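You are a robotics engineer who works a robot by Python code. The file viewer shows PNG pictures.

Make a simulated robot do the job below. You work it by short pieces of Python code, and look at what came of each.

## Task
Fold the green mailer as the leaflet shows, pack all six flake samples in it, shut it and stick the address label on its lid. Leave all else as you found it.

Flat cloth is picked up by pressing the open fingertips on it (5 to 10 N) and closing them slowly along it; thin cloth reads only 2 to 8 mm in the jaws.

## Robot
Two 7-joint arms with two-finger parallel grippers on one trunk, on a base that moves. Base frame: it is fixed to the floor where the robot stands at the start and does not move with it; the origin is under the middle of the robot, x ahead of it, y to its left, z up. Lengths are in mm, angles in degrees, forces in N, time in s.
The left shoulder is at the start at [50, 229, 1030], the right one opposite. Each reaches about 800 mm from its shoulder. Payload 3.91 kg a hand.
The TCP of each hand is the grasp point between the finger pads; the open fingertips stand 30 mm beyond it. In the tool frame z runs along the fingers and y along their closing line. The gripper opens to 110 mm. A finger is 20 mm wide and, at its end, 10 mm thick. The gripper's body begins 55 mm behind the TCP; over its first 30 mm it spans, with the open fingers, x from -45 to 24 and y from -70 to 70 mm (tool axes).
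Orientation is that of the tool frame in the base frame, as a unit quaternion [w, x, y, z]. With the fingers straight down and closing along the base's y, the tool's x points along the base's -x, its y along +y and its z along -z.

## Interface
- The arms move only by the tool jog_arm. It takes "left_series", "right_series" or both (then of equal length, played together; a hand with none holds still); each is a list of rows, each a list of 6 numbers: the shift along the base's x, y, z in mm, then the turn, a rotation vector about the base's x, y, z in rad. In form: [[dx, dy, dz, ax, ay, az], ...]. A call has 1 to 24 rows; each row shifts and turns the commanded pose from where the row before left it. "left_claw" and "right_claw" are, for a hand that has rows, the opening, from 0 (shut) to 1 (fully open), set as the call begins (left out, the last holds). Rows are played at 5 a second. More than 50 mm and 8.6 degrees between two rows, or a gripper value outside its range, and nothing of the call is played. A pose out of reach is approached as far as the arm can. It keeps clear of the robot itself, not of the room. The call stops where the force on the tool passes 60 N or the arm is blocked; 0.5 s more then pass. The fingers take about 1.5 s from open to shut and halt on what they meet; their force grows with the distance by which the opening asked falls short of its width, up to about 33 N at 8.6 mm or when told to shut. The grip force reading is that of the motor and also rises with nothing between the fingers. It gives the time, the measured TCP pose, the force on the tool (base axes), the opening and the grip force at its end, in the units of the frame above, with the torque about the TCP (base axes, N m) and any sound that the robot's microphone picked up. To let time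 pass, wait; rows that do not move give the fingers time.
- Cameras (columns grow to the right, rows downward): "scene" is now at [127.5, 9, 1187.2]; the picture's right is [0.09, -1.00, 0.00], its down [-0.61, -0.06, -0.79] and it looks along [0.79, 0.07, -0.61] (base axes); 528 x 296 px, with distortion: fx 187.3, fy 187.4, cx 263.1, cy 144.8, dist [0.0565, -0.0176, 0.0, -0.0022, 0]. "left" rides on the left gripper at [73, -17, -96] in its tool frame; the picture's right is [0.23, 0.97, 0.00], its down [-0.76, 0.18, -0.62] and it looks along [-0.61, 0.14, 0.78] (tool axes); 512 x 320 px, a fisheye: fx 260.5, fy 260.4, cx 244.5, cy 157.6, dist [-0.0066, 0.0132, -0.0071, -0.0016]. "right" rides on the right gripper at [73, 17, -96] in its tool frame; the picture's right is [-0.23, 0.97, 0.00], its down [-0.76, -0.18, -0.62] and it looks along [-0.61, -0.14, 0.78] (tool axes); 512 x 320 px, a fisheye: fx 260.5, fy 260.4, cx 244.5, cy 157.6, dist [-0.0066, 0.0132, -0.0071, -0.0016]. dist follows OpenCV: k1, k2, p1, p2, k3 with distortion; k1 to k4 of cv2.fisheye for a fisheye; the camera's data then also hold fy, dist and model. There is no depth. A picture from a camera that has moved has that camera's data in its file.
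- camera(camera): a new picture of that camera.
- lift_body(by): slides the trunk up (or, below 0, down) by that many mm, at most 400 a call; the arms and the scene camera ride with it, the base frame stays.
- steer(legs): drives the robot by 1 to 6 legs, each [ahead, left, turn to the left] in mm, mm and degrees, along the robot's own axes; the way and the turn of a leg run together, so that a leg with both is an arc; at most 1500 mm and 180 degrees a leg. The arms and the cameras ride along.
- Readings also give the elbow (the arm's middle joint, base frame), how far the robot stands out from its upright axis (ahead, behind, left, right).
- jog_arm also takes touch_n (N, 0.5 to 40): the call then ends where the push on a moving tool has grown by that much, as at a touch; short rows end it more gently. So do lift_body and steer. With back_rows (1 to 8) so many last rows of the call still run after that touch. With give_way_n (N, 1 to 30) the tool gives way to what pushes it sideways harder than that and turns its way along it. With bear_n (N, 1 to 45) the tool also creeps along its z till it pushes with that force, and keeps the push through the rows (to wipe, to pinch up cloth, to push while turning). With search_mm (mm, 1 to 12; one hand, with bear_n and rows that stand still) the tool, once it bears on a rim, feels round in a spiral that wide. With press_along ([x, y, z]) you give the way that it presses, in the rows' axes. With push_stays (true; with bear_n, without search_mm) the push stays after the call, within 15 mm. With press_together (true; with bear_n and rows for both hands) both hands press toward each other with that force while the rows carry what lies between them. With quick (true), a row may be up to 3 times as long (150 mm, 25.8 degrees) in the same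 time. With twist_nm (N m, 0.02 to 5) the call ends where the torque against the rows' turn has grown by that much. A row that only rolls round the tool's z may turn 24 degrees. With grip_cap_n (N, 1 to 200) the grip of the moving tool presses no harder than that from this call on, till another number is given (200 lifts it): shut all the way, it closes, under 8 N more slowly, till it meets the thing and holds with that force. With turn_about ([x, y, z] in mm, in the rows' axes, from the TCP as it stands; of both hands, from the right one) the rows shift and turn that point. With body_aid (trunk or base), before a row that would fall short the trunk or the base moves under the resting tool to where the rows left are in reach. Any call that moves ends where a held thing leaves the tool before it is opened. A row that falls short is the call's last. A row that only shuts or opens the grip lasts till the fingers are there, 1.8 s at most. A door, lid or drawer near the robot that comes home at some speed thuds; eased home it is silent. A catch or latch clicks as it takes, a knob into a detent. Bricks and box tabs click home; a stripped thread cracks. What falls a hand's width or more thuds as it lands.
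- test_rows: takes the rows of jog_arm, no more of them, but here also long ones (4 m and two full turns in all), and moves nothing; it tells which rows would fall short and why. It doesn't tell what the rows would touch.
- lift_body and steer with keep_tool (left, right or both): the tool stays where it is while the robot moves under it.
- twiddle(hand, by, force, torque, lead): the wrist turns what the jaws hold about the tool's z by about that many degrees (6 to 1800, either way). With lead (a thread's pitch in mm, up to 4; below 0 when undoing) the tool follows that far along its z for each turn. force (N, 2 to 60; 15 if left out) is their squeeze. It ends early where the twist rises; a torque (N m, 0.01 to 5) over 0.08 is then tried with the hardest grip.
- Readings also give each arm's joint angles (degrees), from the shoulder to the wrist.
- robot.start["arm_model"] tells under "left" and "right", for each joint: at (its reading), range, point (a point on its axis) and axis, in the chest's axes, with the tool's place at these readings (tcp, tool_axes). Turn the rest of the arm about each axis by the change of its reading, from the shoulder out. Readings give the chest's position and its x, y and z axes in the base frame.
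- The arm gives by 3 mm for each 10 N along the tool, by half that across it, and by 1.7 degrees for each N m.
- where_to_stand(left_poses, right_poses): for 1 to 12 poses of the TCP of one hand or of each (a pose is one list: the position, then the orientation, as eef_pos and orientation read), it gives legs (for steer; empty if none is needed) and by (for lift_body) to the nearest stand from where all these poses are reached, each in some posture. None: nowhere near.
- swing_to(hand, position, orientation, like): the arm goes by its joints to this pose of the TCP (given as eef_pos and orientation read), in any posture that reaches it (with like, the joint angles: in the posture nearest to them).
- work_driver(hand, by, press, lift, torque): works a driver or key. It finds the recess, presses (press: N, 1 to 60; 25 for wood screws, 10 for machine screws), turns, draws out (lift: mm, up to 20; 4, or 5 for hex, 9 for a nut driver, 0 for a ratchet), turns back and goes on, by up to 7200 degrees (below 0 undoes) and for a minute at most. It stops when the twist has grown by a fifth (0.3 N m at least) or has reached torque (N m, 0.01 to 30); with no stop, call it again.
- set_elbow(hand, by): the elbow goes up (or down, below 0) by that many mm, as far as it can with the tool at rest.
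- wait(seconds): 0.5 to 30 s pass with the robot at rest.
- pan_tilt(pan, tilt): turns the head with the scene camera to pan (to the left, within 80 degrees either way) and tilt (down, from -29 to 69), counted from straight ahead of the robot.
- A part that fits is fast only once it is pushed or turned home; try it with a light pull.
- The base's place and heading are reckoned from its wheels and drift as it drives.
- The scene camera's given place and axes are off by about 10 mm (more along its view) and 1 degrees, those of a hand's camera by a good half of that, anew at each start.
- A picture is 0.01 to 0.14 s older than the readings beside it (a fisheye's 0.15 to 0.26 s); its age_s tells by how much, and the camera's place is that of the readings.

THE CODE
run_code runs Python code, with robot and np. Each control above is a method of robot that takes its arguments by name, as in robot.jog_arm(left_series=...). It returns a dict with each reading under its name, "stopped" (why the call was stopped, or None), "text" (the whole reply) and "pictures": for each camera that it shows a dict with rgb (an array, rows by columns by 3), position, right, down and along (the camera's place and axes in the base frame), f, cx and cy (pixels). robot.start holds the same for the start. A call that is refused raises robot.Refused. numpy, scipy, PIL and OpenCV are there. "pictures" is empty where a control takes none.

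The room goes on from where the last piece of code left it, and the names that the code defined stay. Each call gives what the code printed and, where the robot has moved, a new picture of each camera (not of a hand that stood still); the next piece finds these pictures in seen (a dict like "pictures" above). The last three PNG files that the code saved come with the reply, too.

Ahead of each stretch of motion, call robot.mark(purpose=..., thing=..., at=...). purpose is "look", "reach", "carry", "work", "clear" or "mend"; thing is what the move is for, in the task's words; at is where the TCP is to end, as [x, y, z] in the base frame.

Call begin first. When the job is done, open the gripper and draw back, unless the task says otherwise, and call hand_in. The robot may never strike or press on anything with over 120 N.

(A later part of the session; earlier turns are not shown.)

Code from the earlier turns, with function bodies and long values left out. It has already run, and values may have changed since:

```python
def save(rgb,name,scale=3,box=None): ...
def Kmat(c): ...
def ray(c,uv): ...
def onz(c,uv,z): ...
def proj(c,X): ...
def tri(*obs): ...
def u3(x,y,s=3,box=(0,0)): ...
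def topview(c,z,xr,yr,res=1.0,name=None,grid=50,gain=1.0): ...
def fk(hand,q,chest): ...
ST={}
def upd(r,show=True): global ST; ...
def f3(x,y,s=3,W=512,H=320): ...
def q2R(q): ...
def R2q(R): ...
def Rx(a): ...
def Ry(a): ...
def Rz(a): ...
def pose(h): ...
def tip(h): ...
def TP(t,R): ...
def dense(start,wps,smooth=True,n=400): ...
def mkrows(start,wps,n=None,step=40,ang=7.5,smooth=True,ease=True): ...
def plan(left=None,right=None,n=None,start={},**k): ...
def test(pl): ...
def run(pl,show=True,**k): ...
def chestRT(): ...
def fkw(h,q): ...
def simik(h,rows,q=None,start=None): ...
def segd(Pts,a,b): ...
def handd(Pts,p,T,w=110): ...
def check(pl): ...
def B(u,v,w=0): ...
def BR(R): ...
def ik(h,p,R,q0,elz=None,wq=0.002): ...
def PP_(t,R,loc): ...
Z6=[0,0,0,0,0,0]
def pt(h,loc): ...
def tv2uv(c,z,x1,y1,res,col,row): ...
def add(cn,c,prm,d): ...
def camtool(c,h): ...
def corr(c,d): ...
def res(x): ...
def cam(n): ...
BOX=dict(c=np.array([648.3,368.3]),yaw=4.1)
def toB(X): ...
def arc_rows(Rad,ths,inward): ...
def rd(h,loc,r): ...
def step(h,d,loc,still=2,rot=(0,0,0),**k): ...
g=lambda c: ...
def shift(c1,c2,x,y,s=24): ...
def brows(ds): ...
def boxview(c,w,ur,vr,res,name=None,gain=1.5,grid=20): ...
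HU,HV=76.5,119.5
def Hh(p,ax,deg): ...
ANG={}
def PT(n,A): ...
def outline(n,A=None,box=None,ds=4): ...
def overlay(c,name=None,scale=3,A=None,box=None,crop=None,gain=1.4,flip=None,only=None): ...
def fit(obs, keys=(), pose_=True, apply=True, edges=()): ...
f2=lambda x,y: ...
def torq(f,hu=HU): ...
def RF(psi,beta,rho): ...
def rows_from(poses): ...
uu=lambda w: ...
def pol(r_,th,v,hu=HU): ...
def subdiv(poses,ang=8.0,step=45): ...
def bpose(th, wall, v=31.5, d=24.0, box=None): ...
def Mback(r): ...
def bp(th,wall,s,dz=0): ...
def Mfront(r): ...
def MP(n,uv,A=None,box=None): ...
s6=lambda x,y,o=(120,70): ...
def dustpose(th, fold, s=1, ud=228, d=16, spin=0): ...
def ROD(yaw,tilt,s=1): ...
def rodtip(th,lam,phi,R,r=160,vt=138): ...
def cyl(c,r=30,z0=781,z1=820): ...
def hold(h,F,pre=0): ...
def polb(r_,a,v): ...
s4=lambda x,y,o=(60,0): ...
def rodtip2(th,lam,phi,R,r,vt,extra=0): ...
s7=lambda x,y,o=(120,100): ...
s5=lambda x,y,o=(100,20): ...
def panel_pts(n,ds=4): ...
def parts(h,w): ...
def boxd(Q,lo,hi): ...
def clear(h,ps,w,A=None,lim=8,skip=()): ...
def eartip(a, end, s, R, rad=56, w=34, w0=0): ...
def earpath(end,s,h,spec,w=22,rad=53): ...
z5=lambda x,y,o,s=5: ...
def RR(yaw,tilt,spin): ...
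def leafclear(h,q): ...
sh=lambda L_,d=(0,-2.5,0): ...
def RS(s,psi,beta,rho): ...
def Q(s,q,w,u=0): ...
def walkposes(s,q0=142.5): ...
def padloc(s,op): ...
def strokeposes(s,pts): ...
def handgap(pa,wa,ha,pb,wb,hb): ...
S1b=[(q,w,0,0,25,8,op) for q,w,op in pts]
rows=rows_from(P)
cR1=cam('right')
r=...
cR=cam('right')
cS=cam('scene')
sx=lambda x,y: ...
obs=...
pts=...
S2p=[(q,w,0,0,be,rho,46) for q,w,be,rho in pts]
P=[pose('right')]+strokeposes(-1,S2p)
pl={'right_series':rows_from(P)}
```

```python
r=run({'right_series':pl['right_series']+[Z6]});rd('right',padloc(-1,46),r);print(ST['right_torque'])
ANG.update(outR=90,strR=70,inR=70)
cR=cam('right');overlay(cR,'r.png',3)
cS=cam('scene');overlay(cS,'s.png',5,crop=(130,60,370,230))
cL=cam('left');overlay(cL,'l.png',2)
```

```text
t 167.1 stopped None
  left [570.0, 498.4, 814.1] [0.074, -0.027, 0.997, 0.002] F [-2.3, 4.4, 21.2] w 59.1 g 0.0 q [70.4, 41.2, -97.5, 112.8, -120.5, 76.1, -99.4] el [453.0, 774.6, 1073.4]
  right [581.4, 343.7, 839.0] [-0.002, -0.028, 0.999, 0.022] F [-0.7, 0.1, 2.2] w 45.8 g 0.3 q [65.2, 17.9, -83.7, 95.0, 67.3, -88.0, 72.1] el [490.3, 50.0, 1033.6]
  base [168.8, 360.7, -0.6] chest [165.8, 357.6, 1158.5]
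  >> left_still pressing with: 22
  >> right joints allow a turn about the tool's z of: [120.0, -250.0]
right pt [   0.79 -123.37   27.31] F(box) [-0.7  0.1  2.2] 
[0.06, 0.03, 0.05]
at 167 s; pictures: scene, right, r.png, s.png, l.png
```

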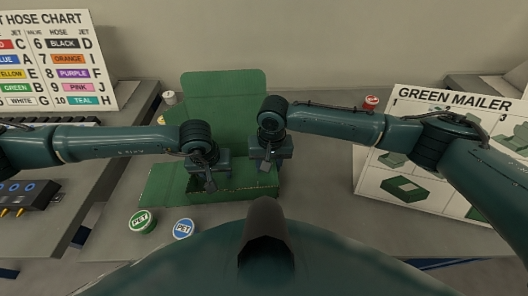

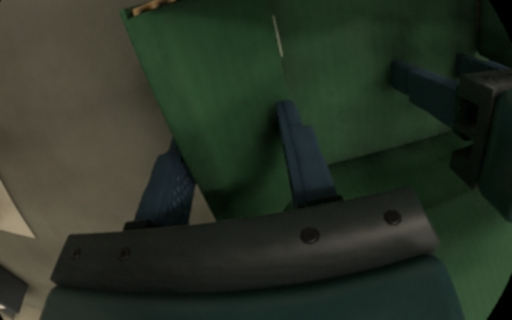

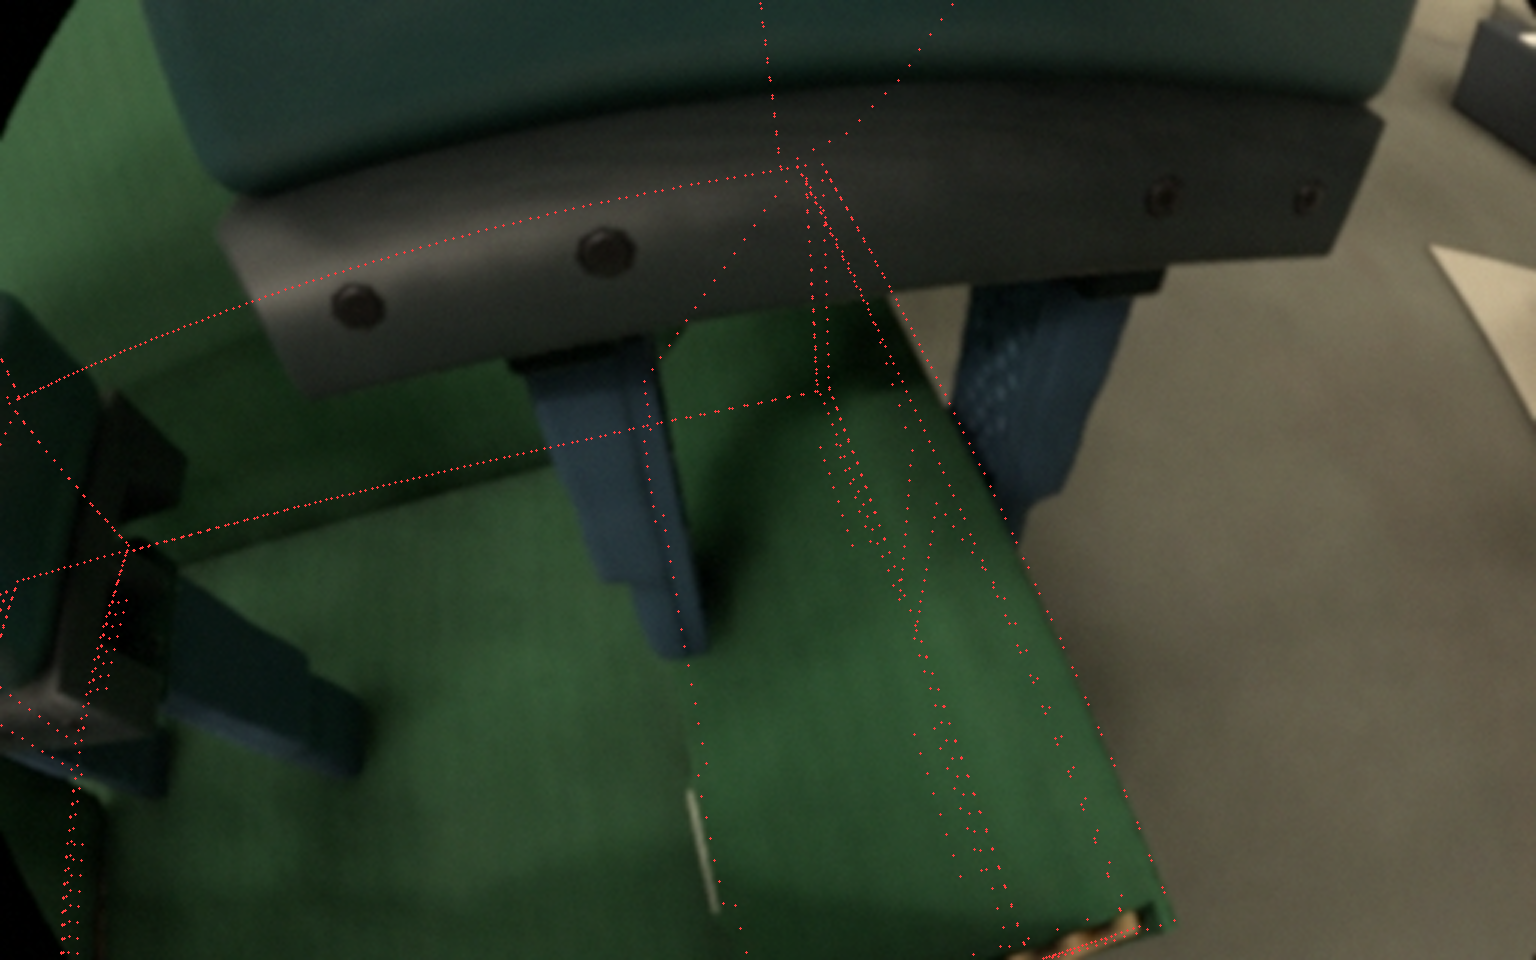

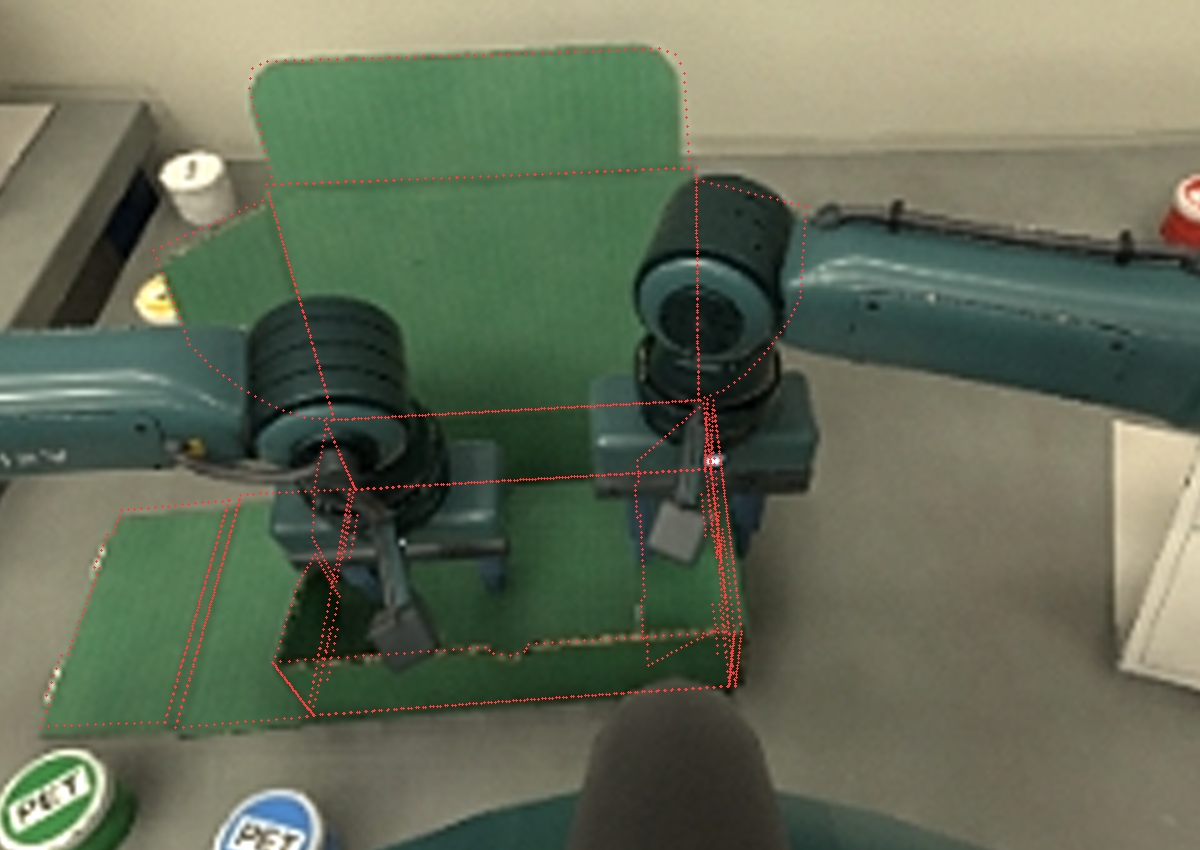

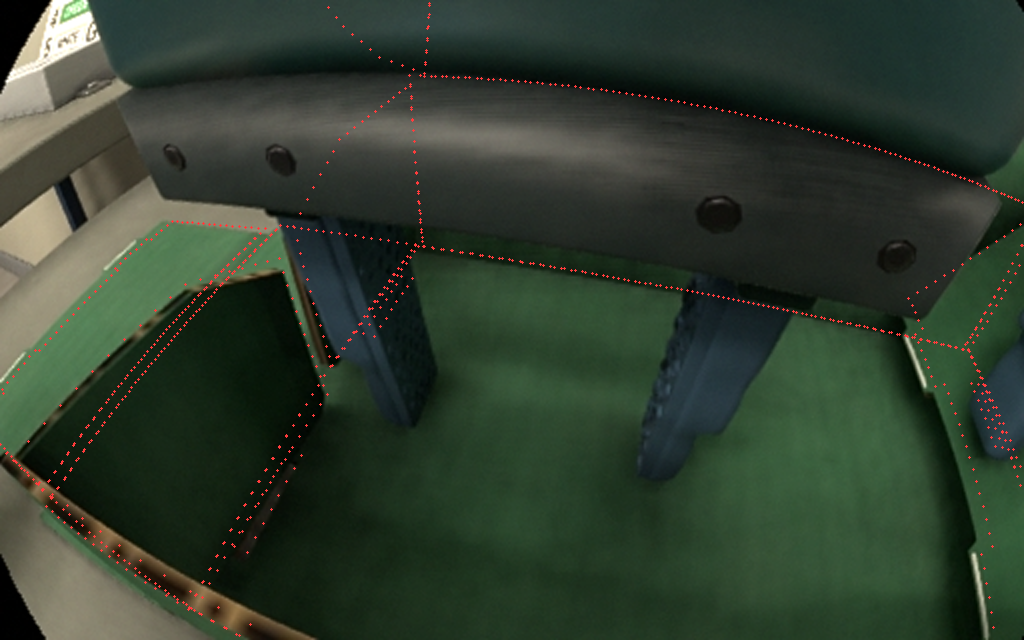

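```python
rows=brows([[0,-6.5,0],[0,-6.5,0]])+[Z6]*2
r=upd(robot.jog_arm(right_series=rows,right_claw=19/110));rd('right',padloc(-1,19),r);print(ST['right_torque'])
ANG.update(outR=90,strR=83,inR=83)
cR=cam('right');overlay(cR,'r.png',3)
cL=cam('left');overlay(cL,'l.png',2)
```

```text
t 168.4 stopped None
  left [568.8, 497.5, 814.0] [0.074, -0.027, 0.997, 0.002] F [-1.8, 3.0, 21.3] w 59.0 g 0.0 q [70.4, 41.2, -97.5, 112.8, -120.5, 76.0, -99.3] el [453.0, 774.6, 1073.4]
  right [581.8, 331.4, 838.9] [0.0, -0.03, 0.999, 0.027] F [-0.9, 4.0, -0.3] w 21.9 g 9.6 q [64.8, 20.4, -83.3, 96.7, 67.5, -87.4, 70.9] el [488.2, 39.2, 1034.2]
  base [168.8, 360.7, -0.6] chest [165.8, 357.8, 1158.5]
  >> left_mean force: [-1.77, 3.62, 21.37]
  >> left_still pressing with: 22
  >> right_mean force: [-1.55, 3.67, 0.29]
  >> right joints allow a turn about the tool's z of: [120.0, -240.0]
right pt [   0.66 -121.88   27.73] F(box) [-1.3  3.8  0.3] 
[0.05, 0.04, 0.04]
at 168 s; pictures: scene, right, r.png, l.png
```

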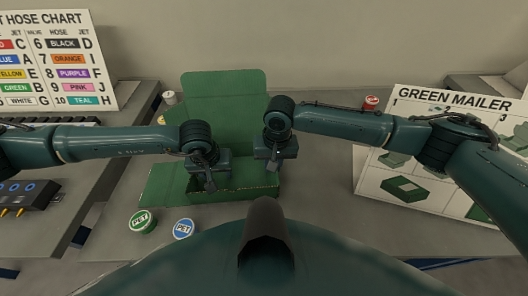

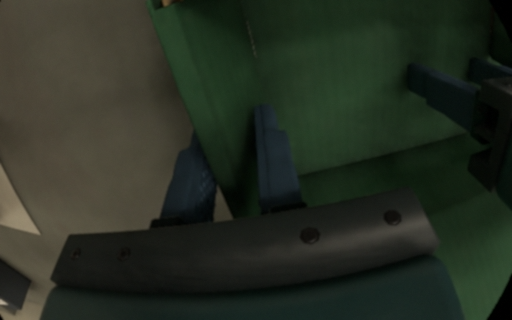

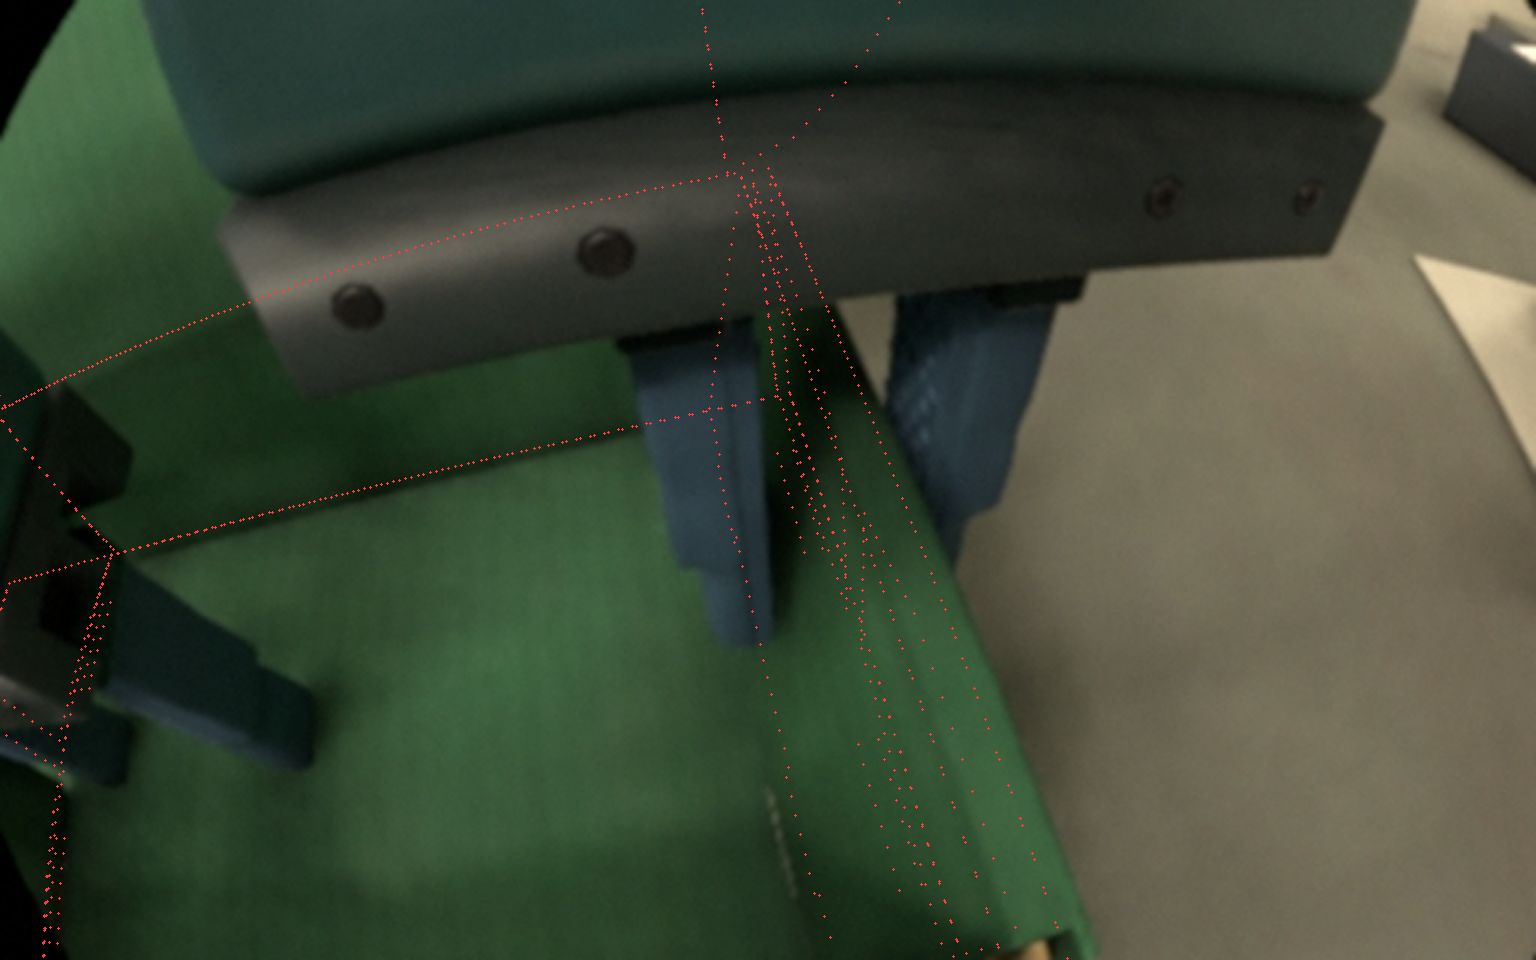

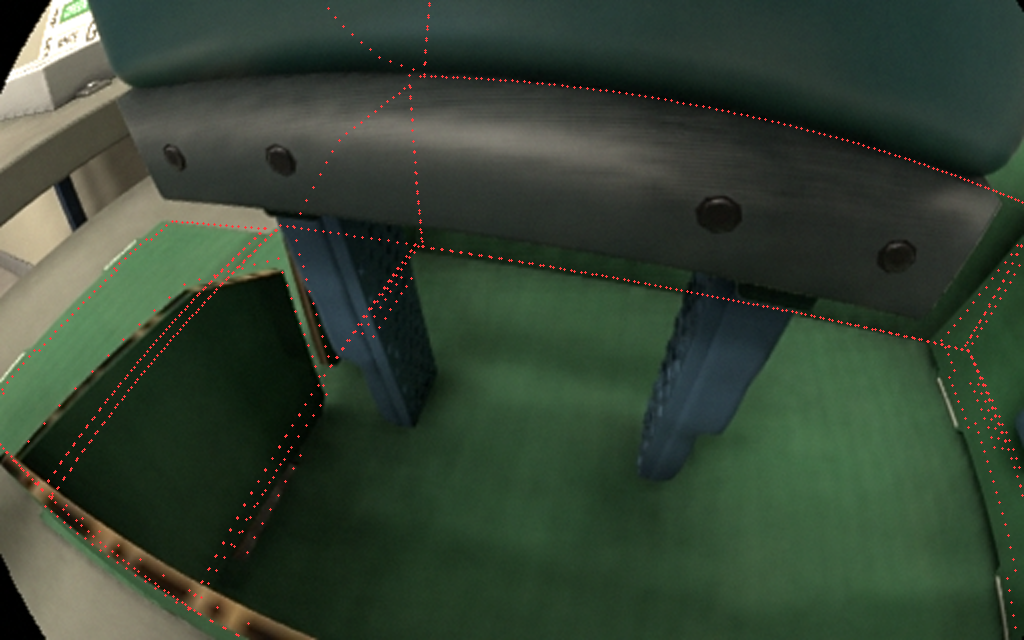

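```python
rows=brows([[0,-2.5,0],[0,-2,0]])+[Z6]*4
r=upd(robot.jog_arm(right_series=rows,right_claw=0.0));rd('right',[0,0,30],r);print(ST['right_torque'])
ANG.update(outR=90,strR=90,inR=90)
cR=cam('right');overlay(cR,'r.png',3)
cL=cam('left');overlay(cL,'l.png',2)
cS=cam('scene');overlay(cS,'s.png',5,crop=(130,60,370,230))
```

```text
t 169.7 stopped None
  left [568.9, 497.1, 814.3] [0.075, -0.027, 0.997, 0.002] F [-0.7, 0.9, 22.0] w 59.2 g 0.1 q [70.4, 41.0, -97.5, 112.7, -120.5, 76.0, -99.3] el [452.7, 773.3, 1070.3]
  right [581.2, 326.7, 839.1] [-0.001, -0.029, 0.999, 0.028] F [-2.1, 3.1, 0.4] w 17.2 g 30.9 q [64.8, 21.1, -83.1, 97.3, 67.5, -87.5, 70.8] el [485.2, 33.8, 1033.1]
  base [168.8, 360.7, -0.7] chest [165.7, 357.4, 1158.5]
  >> left_mean force: [-1.39, 0.71, 21.93]
  >> left_still pressing with: 22
  >> right_mean force: [-1.76, 3.82, 0.91]
  >> right joints allow a turn about the tool's z of: [120.0, -240.0]
right pt [  -0.3  -116.99   28.45] F(box) [-1.5  3.9  0.9] 
[0.36, 0.02, 0.2]
at 170 s; pictures: scene, right, r.png, l.png, s.png
```

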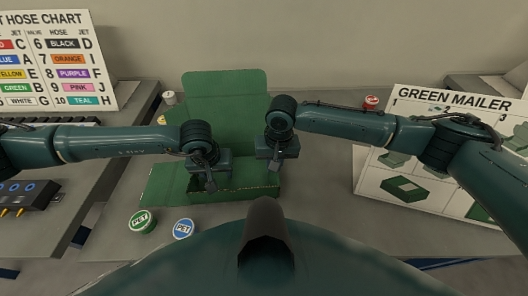

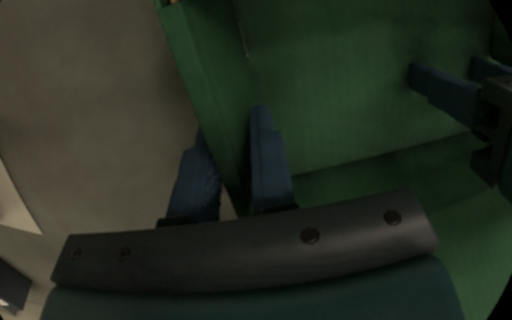

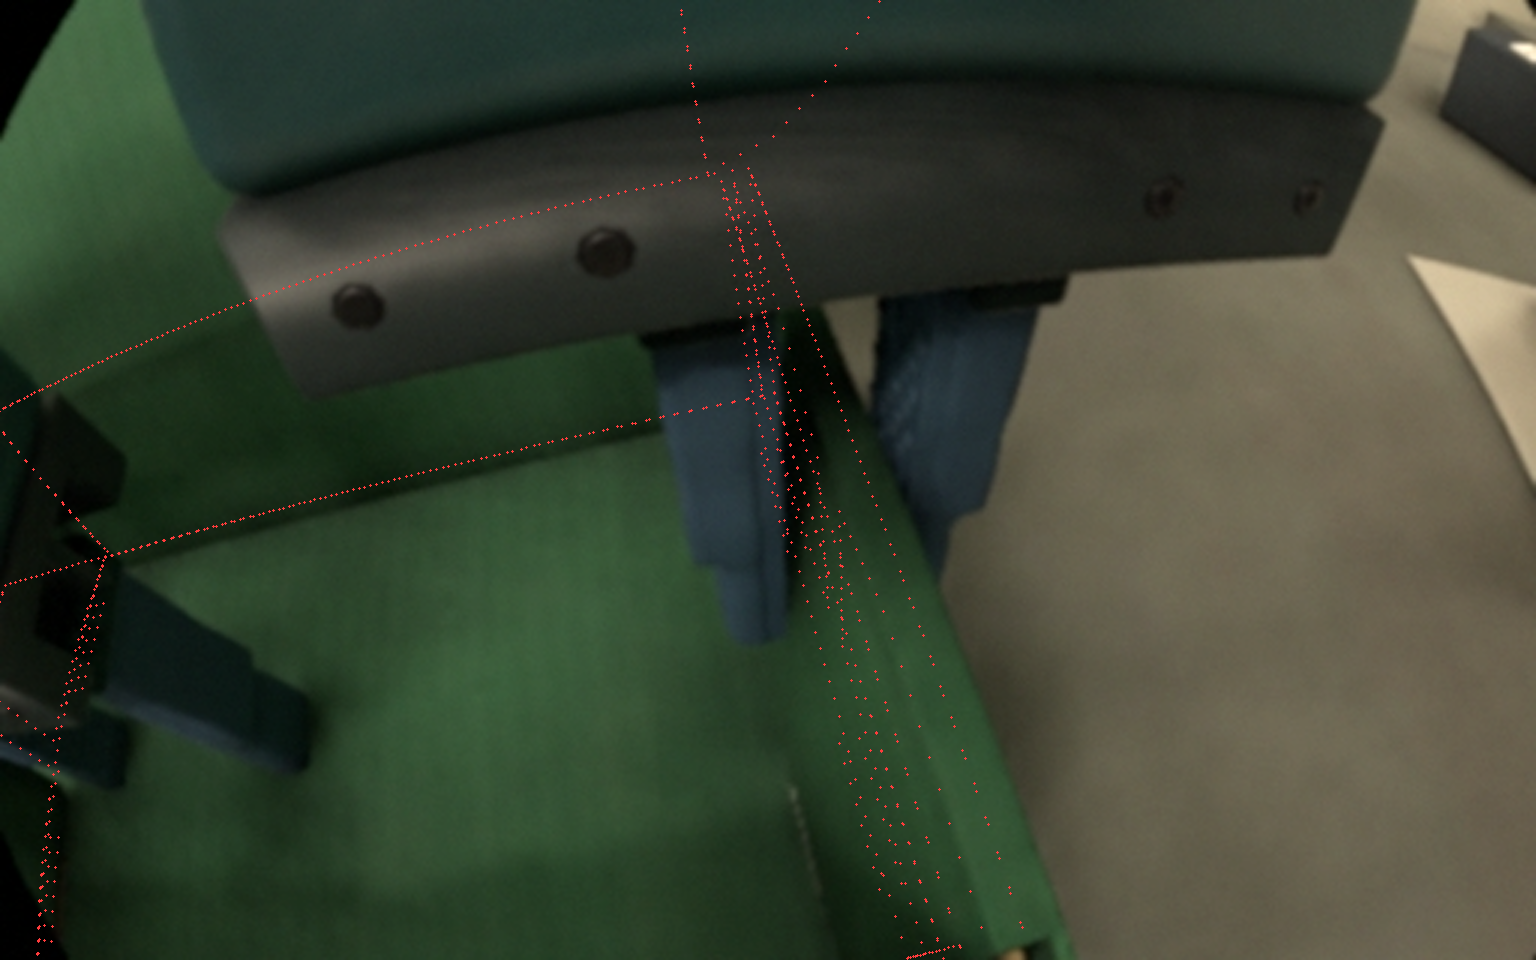

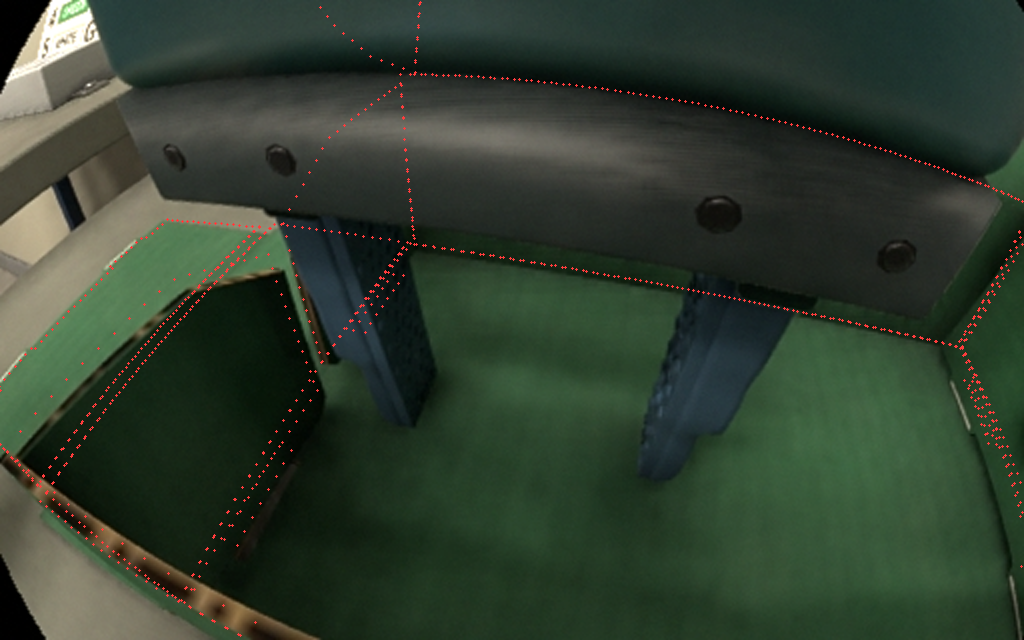

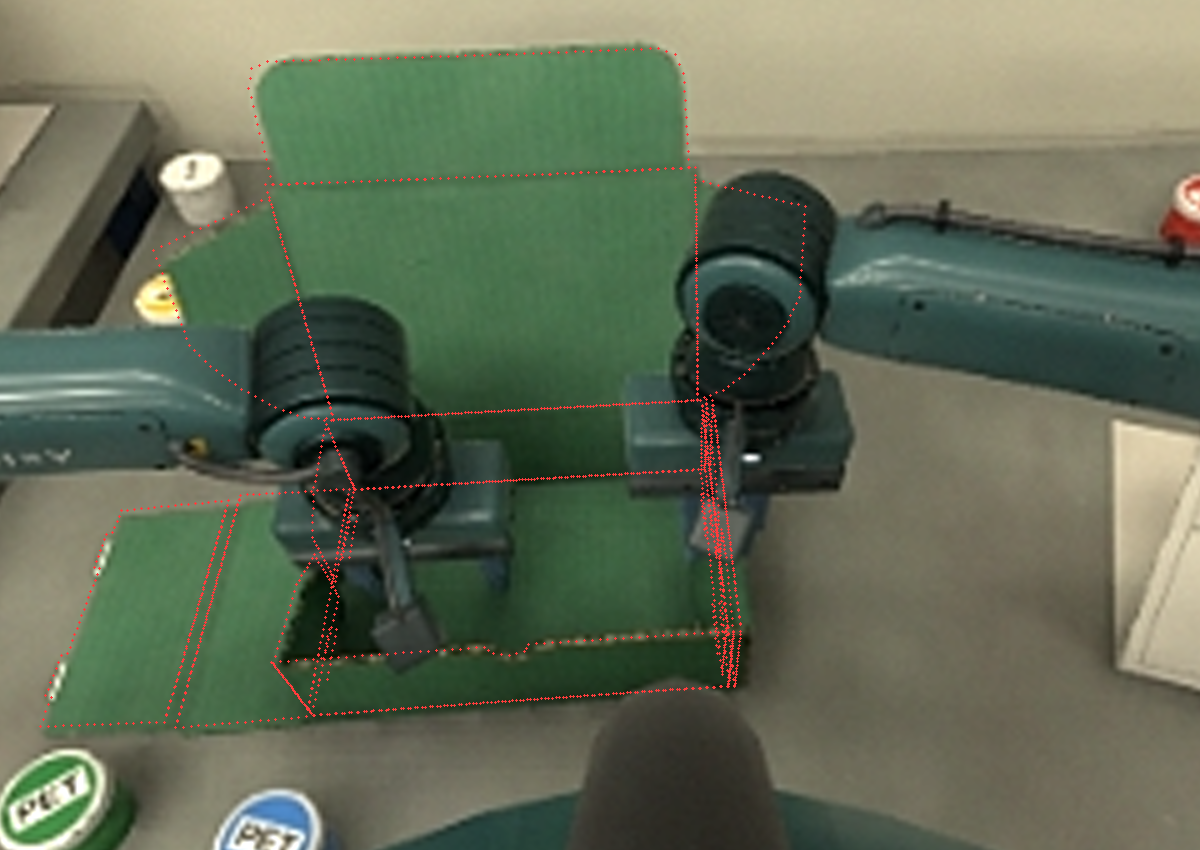

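```python
cR=cam('right');cL=cam('left');cS=cam('scene')
overlay(cR,'r.png',8,crop=(230,190,400,320),gain=2.6,only=[])
overlay(cL,'l.png',6,crop=(400,120,512,320),gain=2.4,only=[])
overlay(cS,'s.png',14,crop=(245,160,305,210),gain=2.0,only=[])
print(ST['text'])
```

```text
t: 169.7
left_eef_pos: [568.9, 497.1, 814.3]
left_orientation: [0.075, -0.027, 0.997, 0.002]
left_force: [-0.7, 0.9, 22.0]
left_mean force: [-1.39, 0.71, 21.93]
left_still pressing with: 22
left_torque: [0.01, 0.15, -0.04]
left_gripper_width: 59.2
left_grasp_force: 0.1
left_joint angles: [70.4, 41.0, -97.5, 112.7, -120.5, 76.0, -99.3]
left_elbow: [452.7, 773.3, 1070.3]
right_eef_pos: [581.2, 326.7, 839.1]
right_orientation: [-0.001, -0.029, 0.999, 0.028]
right_force: [-2.1, 3.1, 0.4]
right_mean force: [-1.76, 3.82, 0.91]
right_torque: [0.36, 0.02, 0.2]
right_gripper_width: 17.2
right_grasp_force: 30.9
right_joint angles: [64.8, 21.1, -83.1, 97.3, 67.5, -87.5, 70.8]
right_elbow: [485.2, 33.8, 1033.1]
right joints allow a turn about the tool's z of: [120.0, -240.0]
trunk travel left (down, up): [-378.0, 125.0]
robot x, y, heading: [168.8, 360.7, -0.7]
stands out: [460.0, 295.0, 479.0, 380.0]
chest position: [165.7, 357.4, 1158.5]
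chest axes: [[1.0, -0.0079, 0.0018], [0.0079, 1.0, 0.0003], [-0.0018, -0.0003, 1.0]]
head pan, tilt: [0.0, 52.0]
at 170 s; pictures: r.png, l.png, s.png
```

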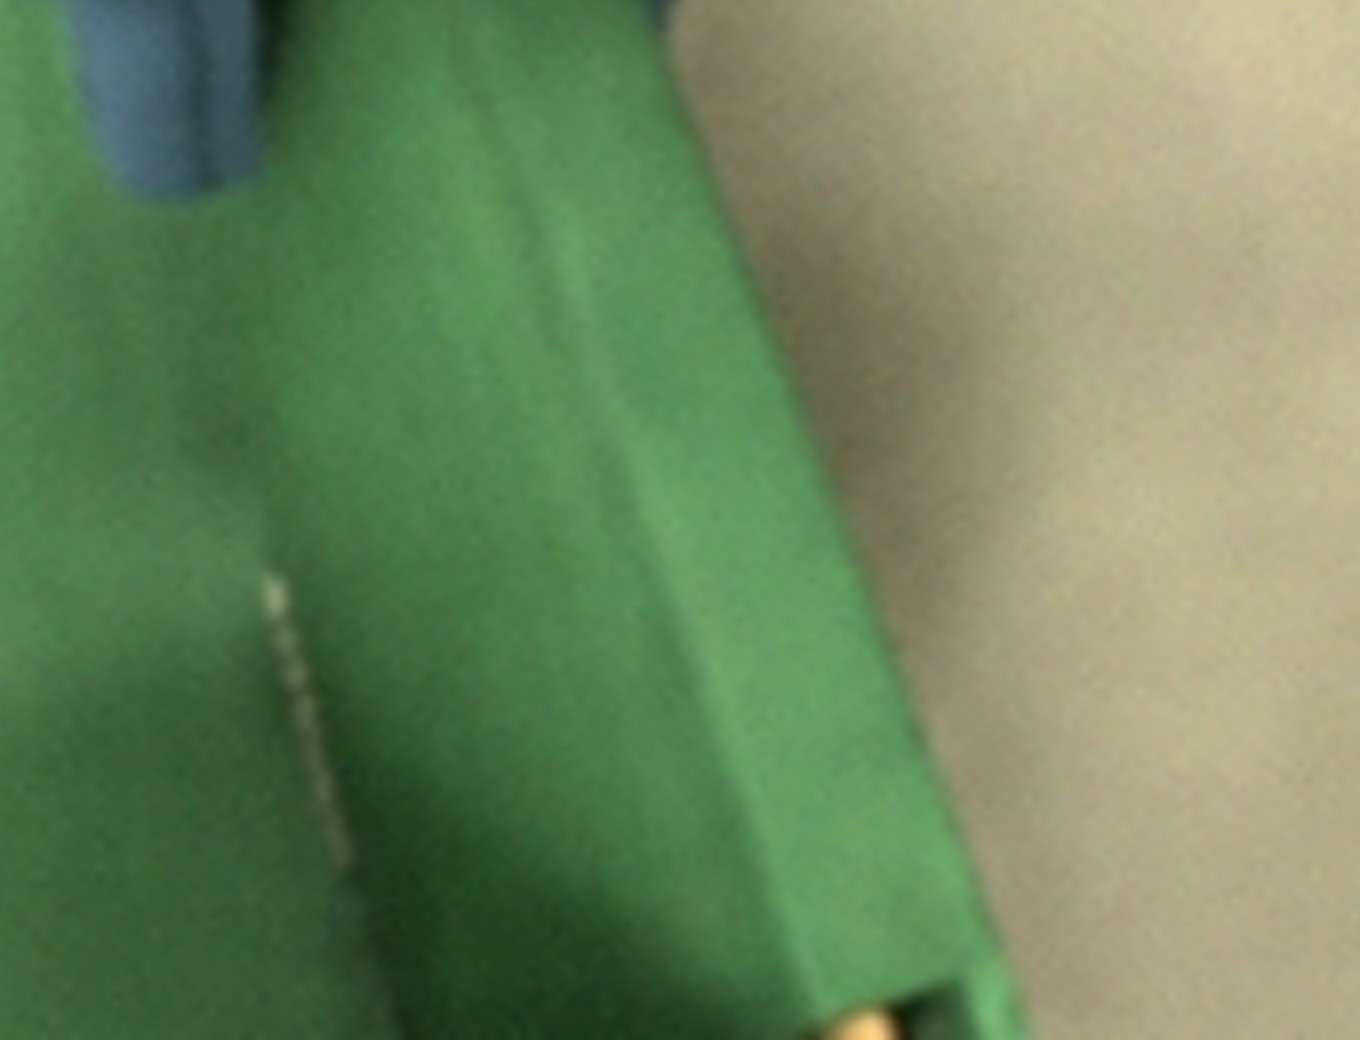

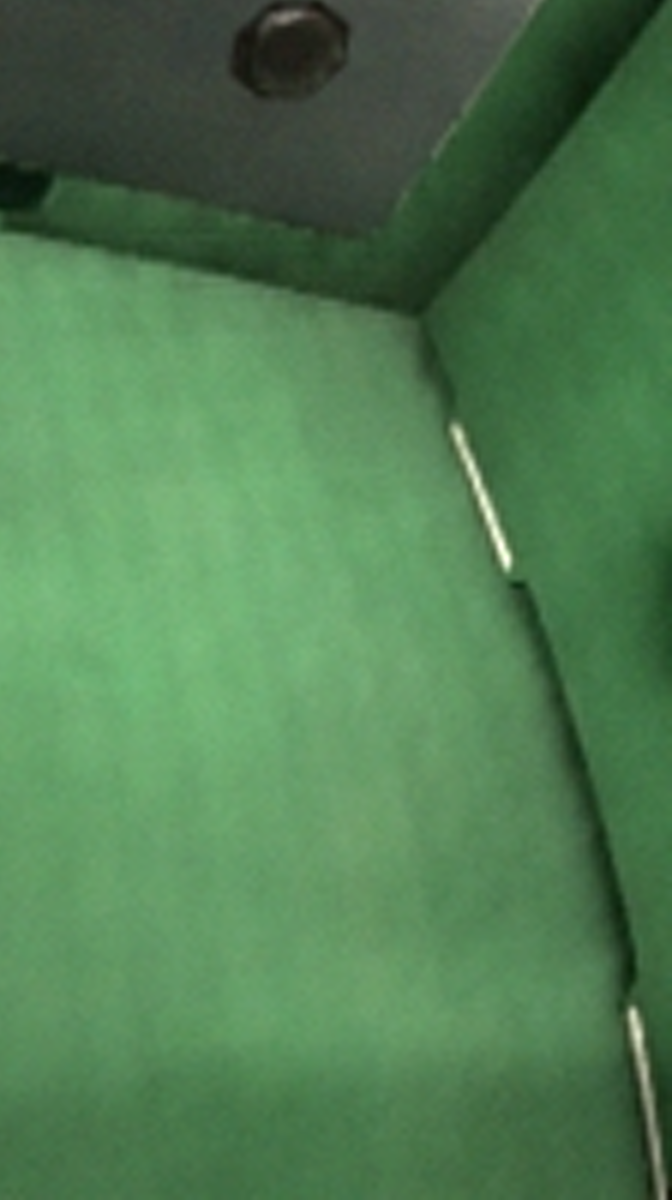

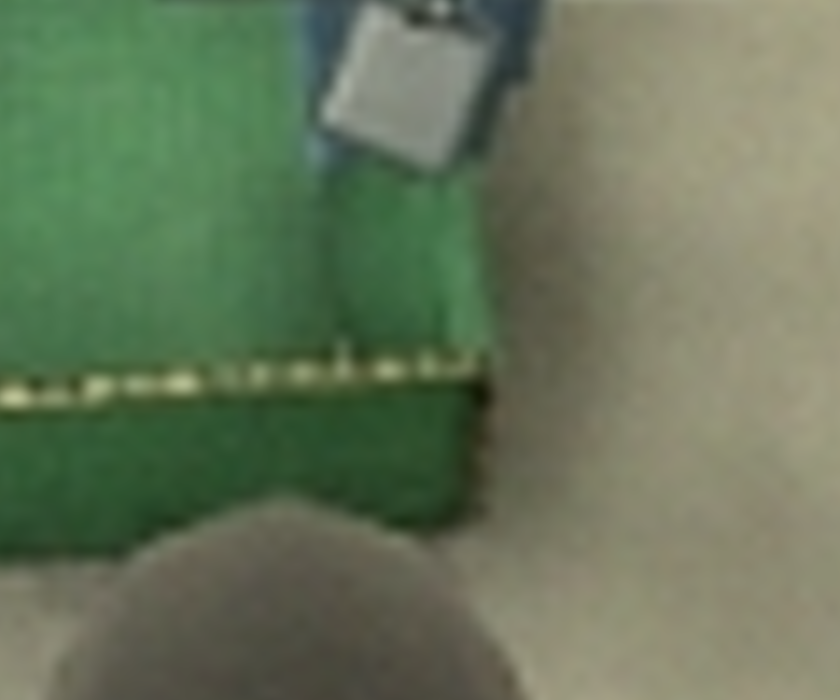

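```python
rows=brows([[0,6,0],[0,0,-7],[0,0,-7],[0,0,-6]])+[Z6]
r=upd(robot.jog_arm(right_series=rows,right_claw=29/110),False);rd('right',[0,0,30],r);print(ST['right_gripper_width'],ST['right_grasp_force'],ST['right_torque'])
rows=brows([[0,-3,0],[0,-3,0]])+[Z6]*4
r=upd(robot.jog_arm(right_series=rows,right_claw=0.0));rd('right',[0,0,30],r);print(ST['right_torque'])
cR=cam('right');overlay(cR,'r.png',3)
cL=cam('left');overlay(cL,'l.png',6,crop=(400,120,512,320),gain=2.4,only=[])
```

```text
right pt [   2.13 -110.72    9.03] F(box) [-0.3 -0.1 -0.3] 
28.9 0.1 [0.02, -0.03, -0.03]
t 172.4 stopped None
  left [569.0, 497.3, 814.3] [0.074, -0.027, 0.997, 0.002] F [-2.3, 0.4, 22.7] w 59.1 g 0.0 q [70.4, 41.0, -97.5, 112.7, -120.5, 76.0, -99.4] el [452.7, 773.3, 1070.3]
  right [582.4, 325.4, 819.0] [0.002, -0.029, 1.0, 0.011] F [0.8, -2.3, 1.1] w 9.8 g 33.2 q [63.4, 20.0, -84.6, 94.9, 65.2, -86.9, 70.3] el [483.3, 40.9, 1025.3]
  base [168.9, 360.7, -0.7] chest [165.8, 357.2, 1158.5]
  >> left_mean force: [-1.95, 1.19, 22.76]
  >> left_still pressing with: 22
  >> right_mean force: [0.46, -2.52, 1.62]
  >> right joints allow a turn about the tool's z of: [130.0, -240.0]
right pt [   0.98 -119.38    8.31] F(box) [ 0.3 -2.5  1.6] 
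[-0.7, -0.18, 0.12]
at 172 s; pictures: scene, right, r.png, l.png
```

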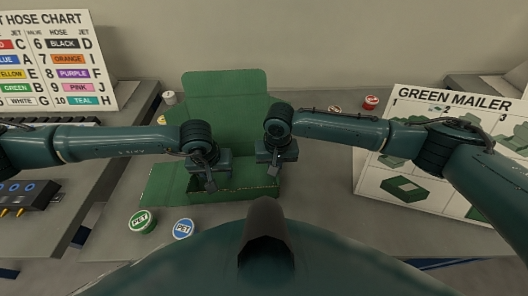

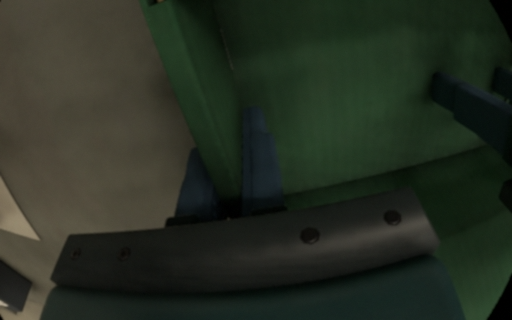

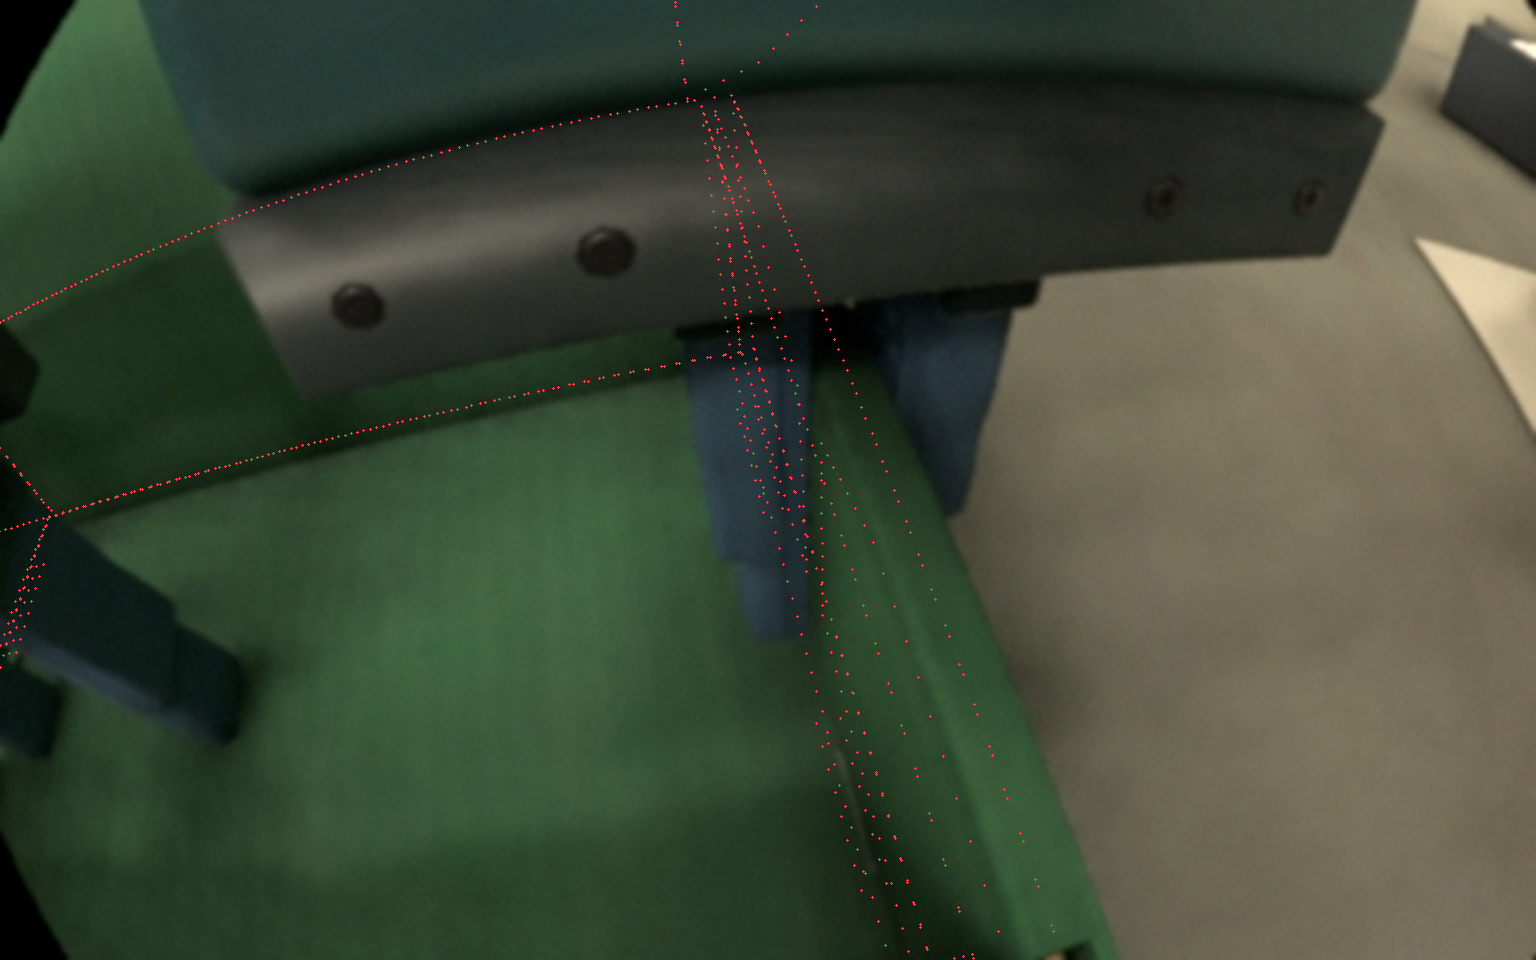

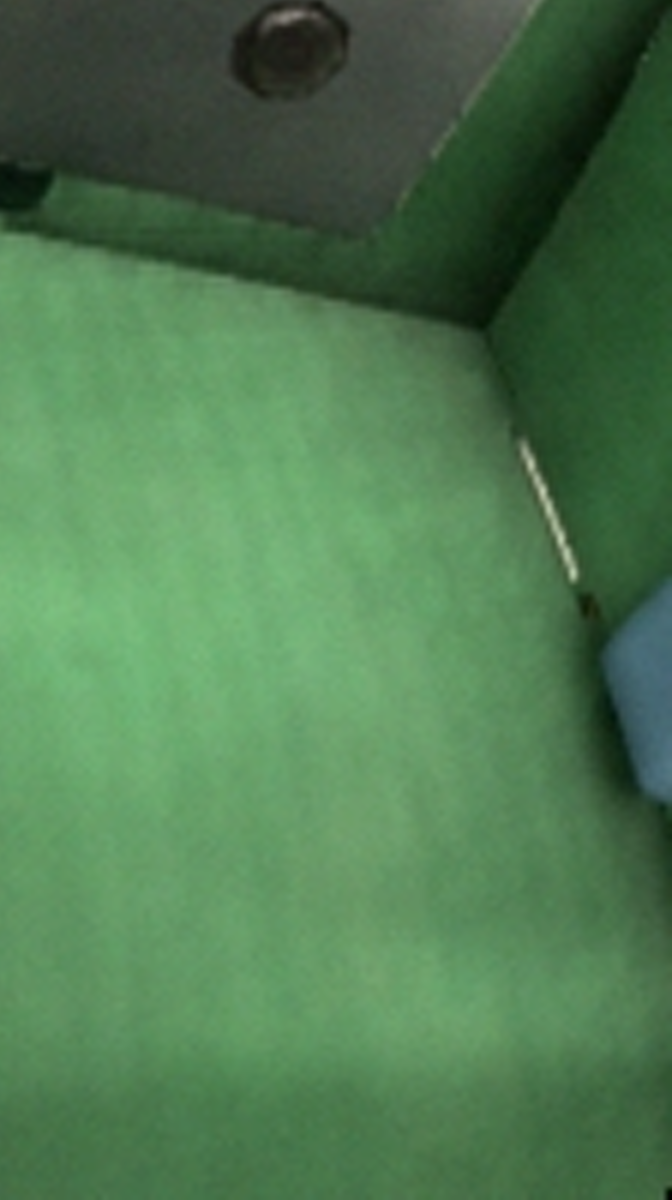

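```python
rv=list(Rz(BOX['yaw']).apply(np.radians([-2,0,0])))
rows=[[0,0,0]+rv]*2+[Z6]*3
r=upd(robot.jog_arm(right_series=rows,turn_about=[0,0,-30]));rd('right',[0,0,30],r);print(ST['right_torque'])
cR=cam('right');overlay(cR,'r.png',8,crop=(230,190,400,320),gain=2.6,only=[])
cL=cam('left');overlay(cL,'l.png',12,crop=(450,160,512,250),gain=2.4,only=[])
```

```text
t 173.5 stopped None
  left [569.0, 497.3, 814.3] [0.075, -0.027, 0.997, 0.002] F [-1.3, 2.6, 21.6] w 59.1 g 0.2 q [70.4, 41.1, -97.5, 112.7, -120.5, 75.9, -99.4] el [452.7, 773.3, 1070.3]
  right [582.4, 325.5, 818.9] [0.002, -0.029, 1.0, -0.004] F [-1.4, -9.1, 4.2] w 8.6 g 33.4 q [63.9, 18.9, -85.2, 94.1, 64.9, -88.4, 70.8] el [486.4, 43.1, 1025.8]
  base [168.8, 360.7, -0.7] chest [166.1, 357.0, 1157.8]
  >> left_mean force: [-1.54, 2.34, 22.27]
  >> left_still pressing with: 22
  >> right_mean force: [-1.4, -8.4, 3.91]
  >> right joints allow a turn about the tool's z of: [120.0, -250.0]
right pt [   0.96 -120.18    8.2 ] F(box) [-1.9 -8.3  3.9] 
[0.44, 0.03, 0.22]
at 174 s; pictures: scene, r.png, l.png
```

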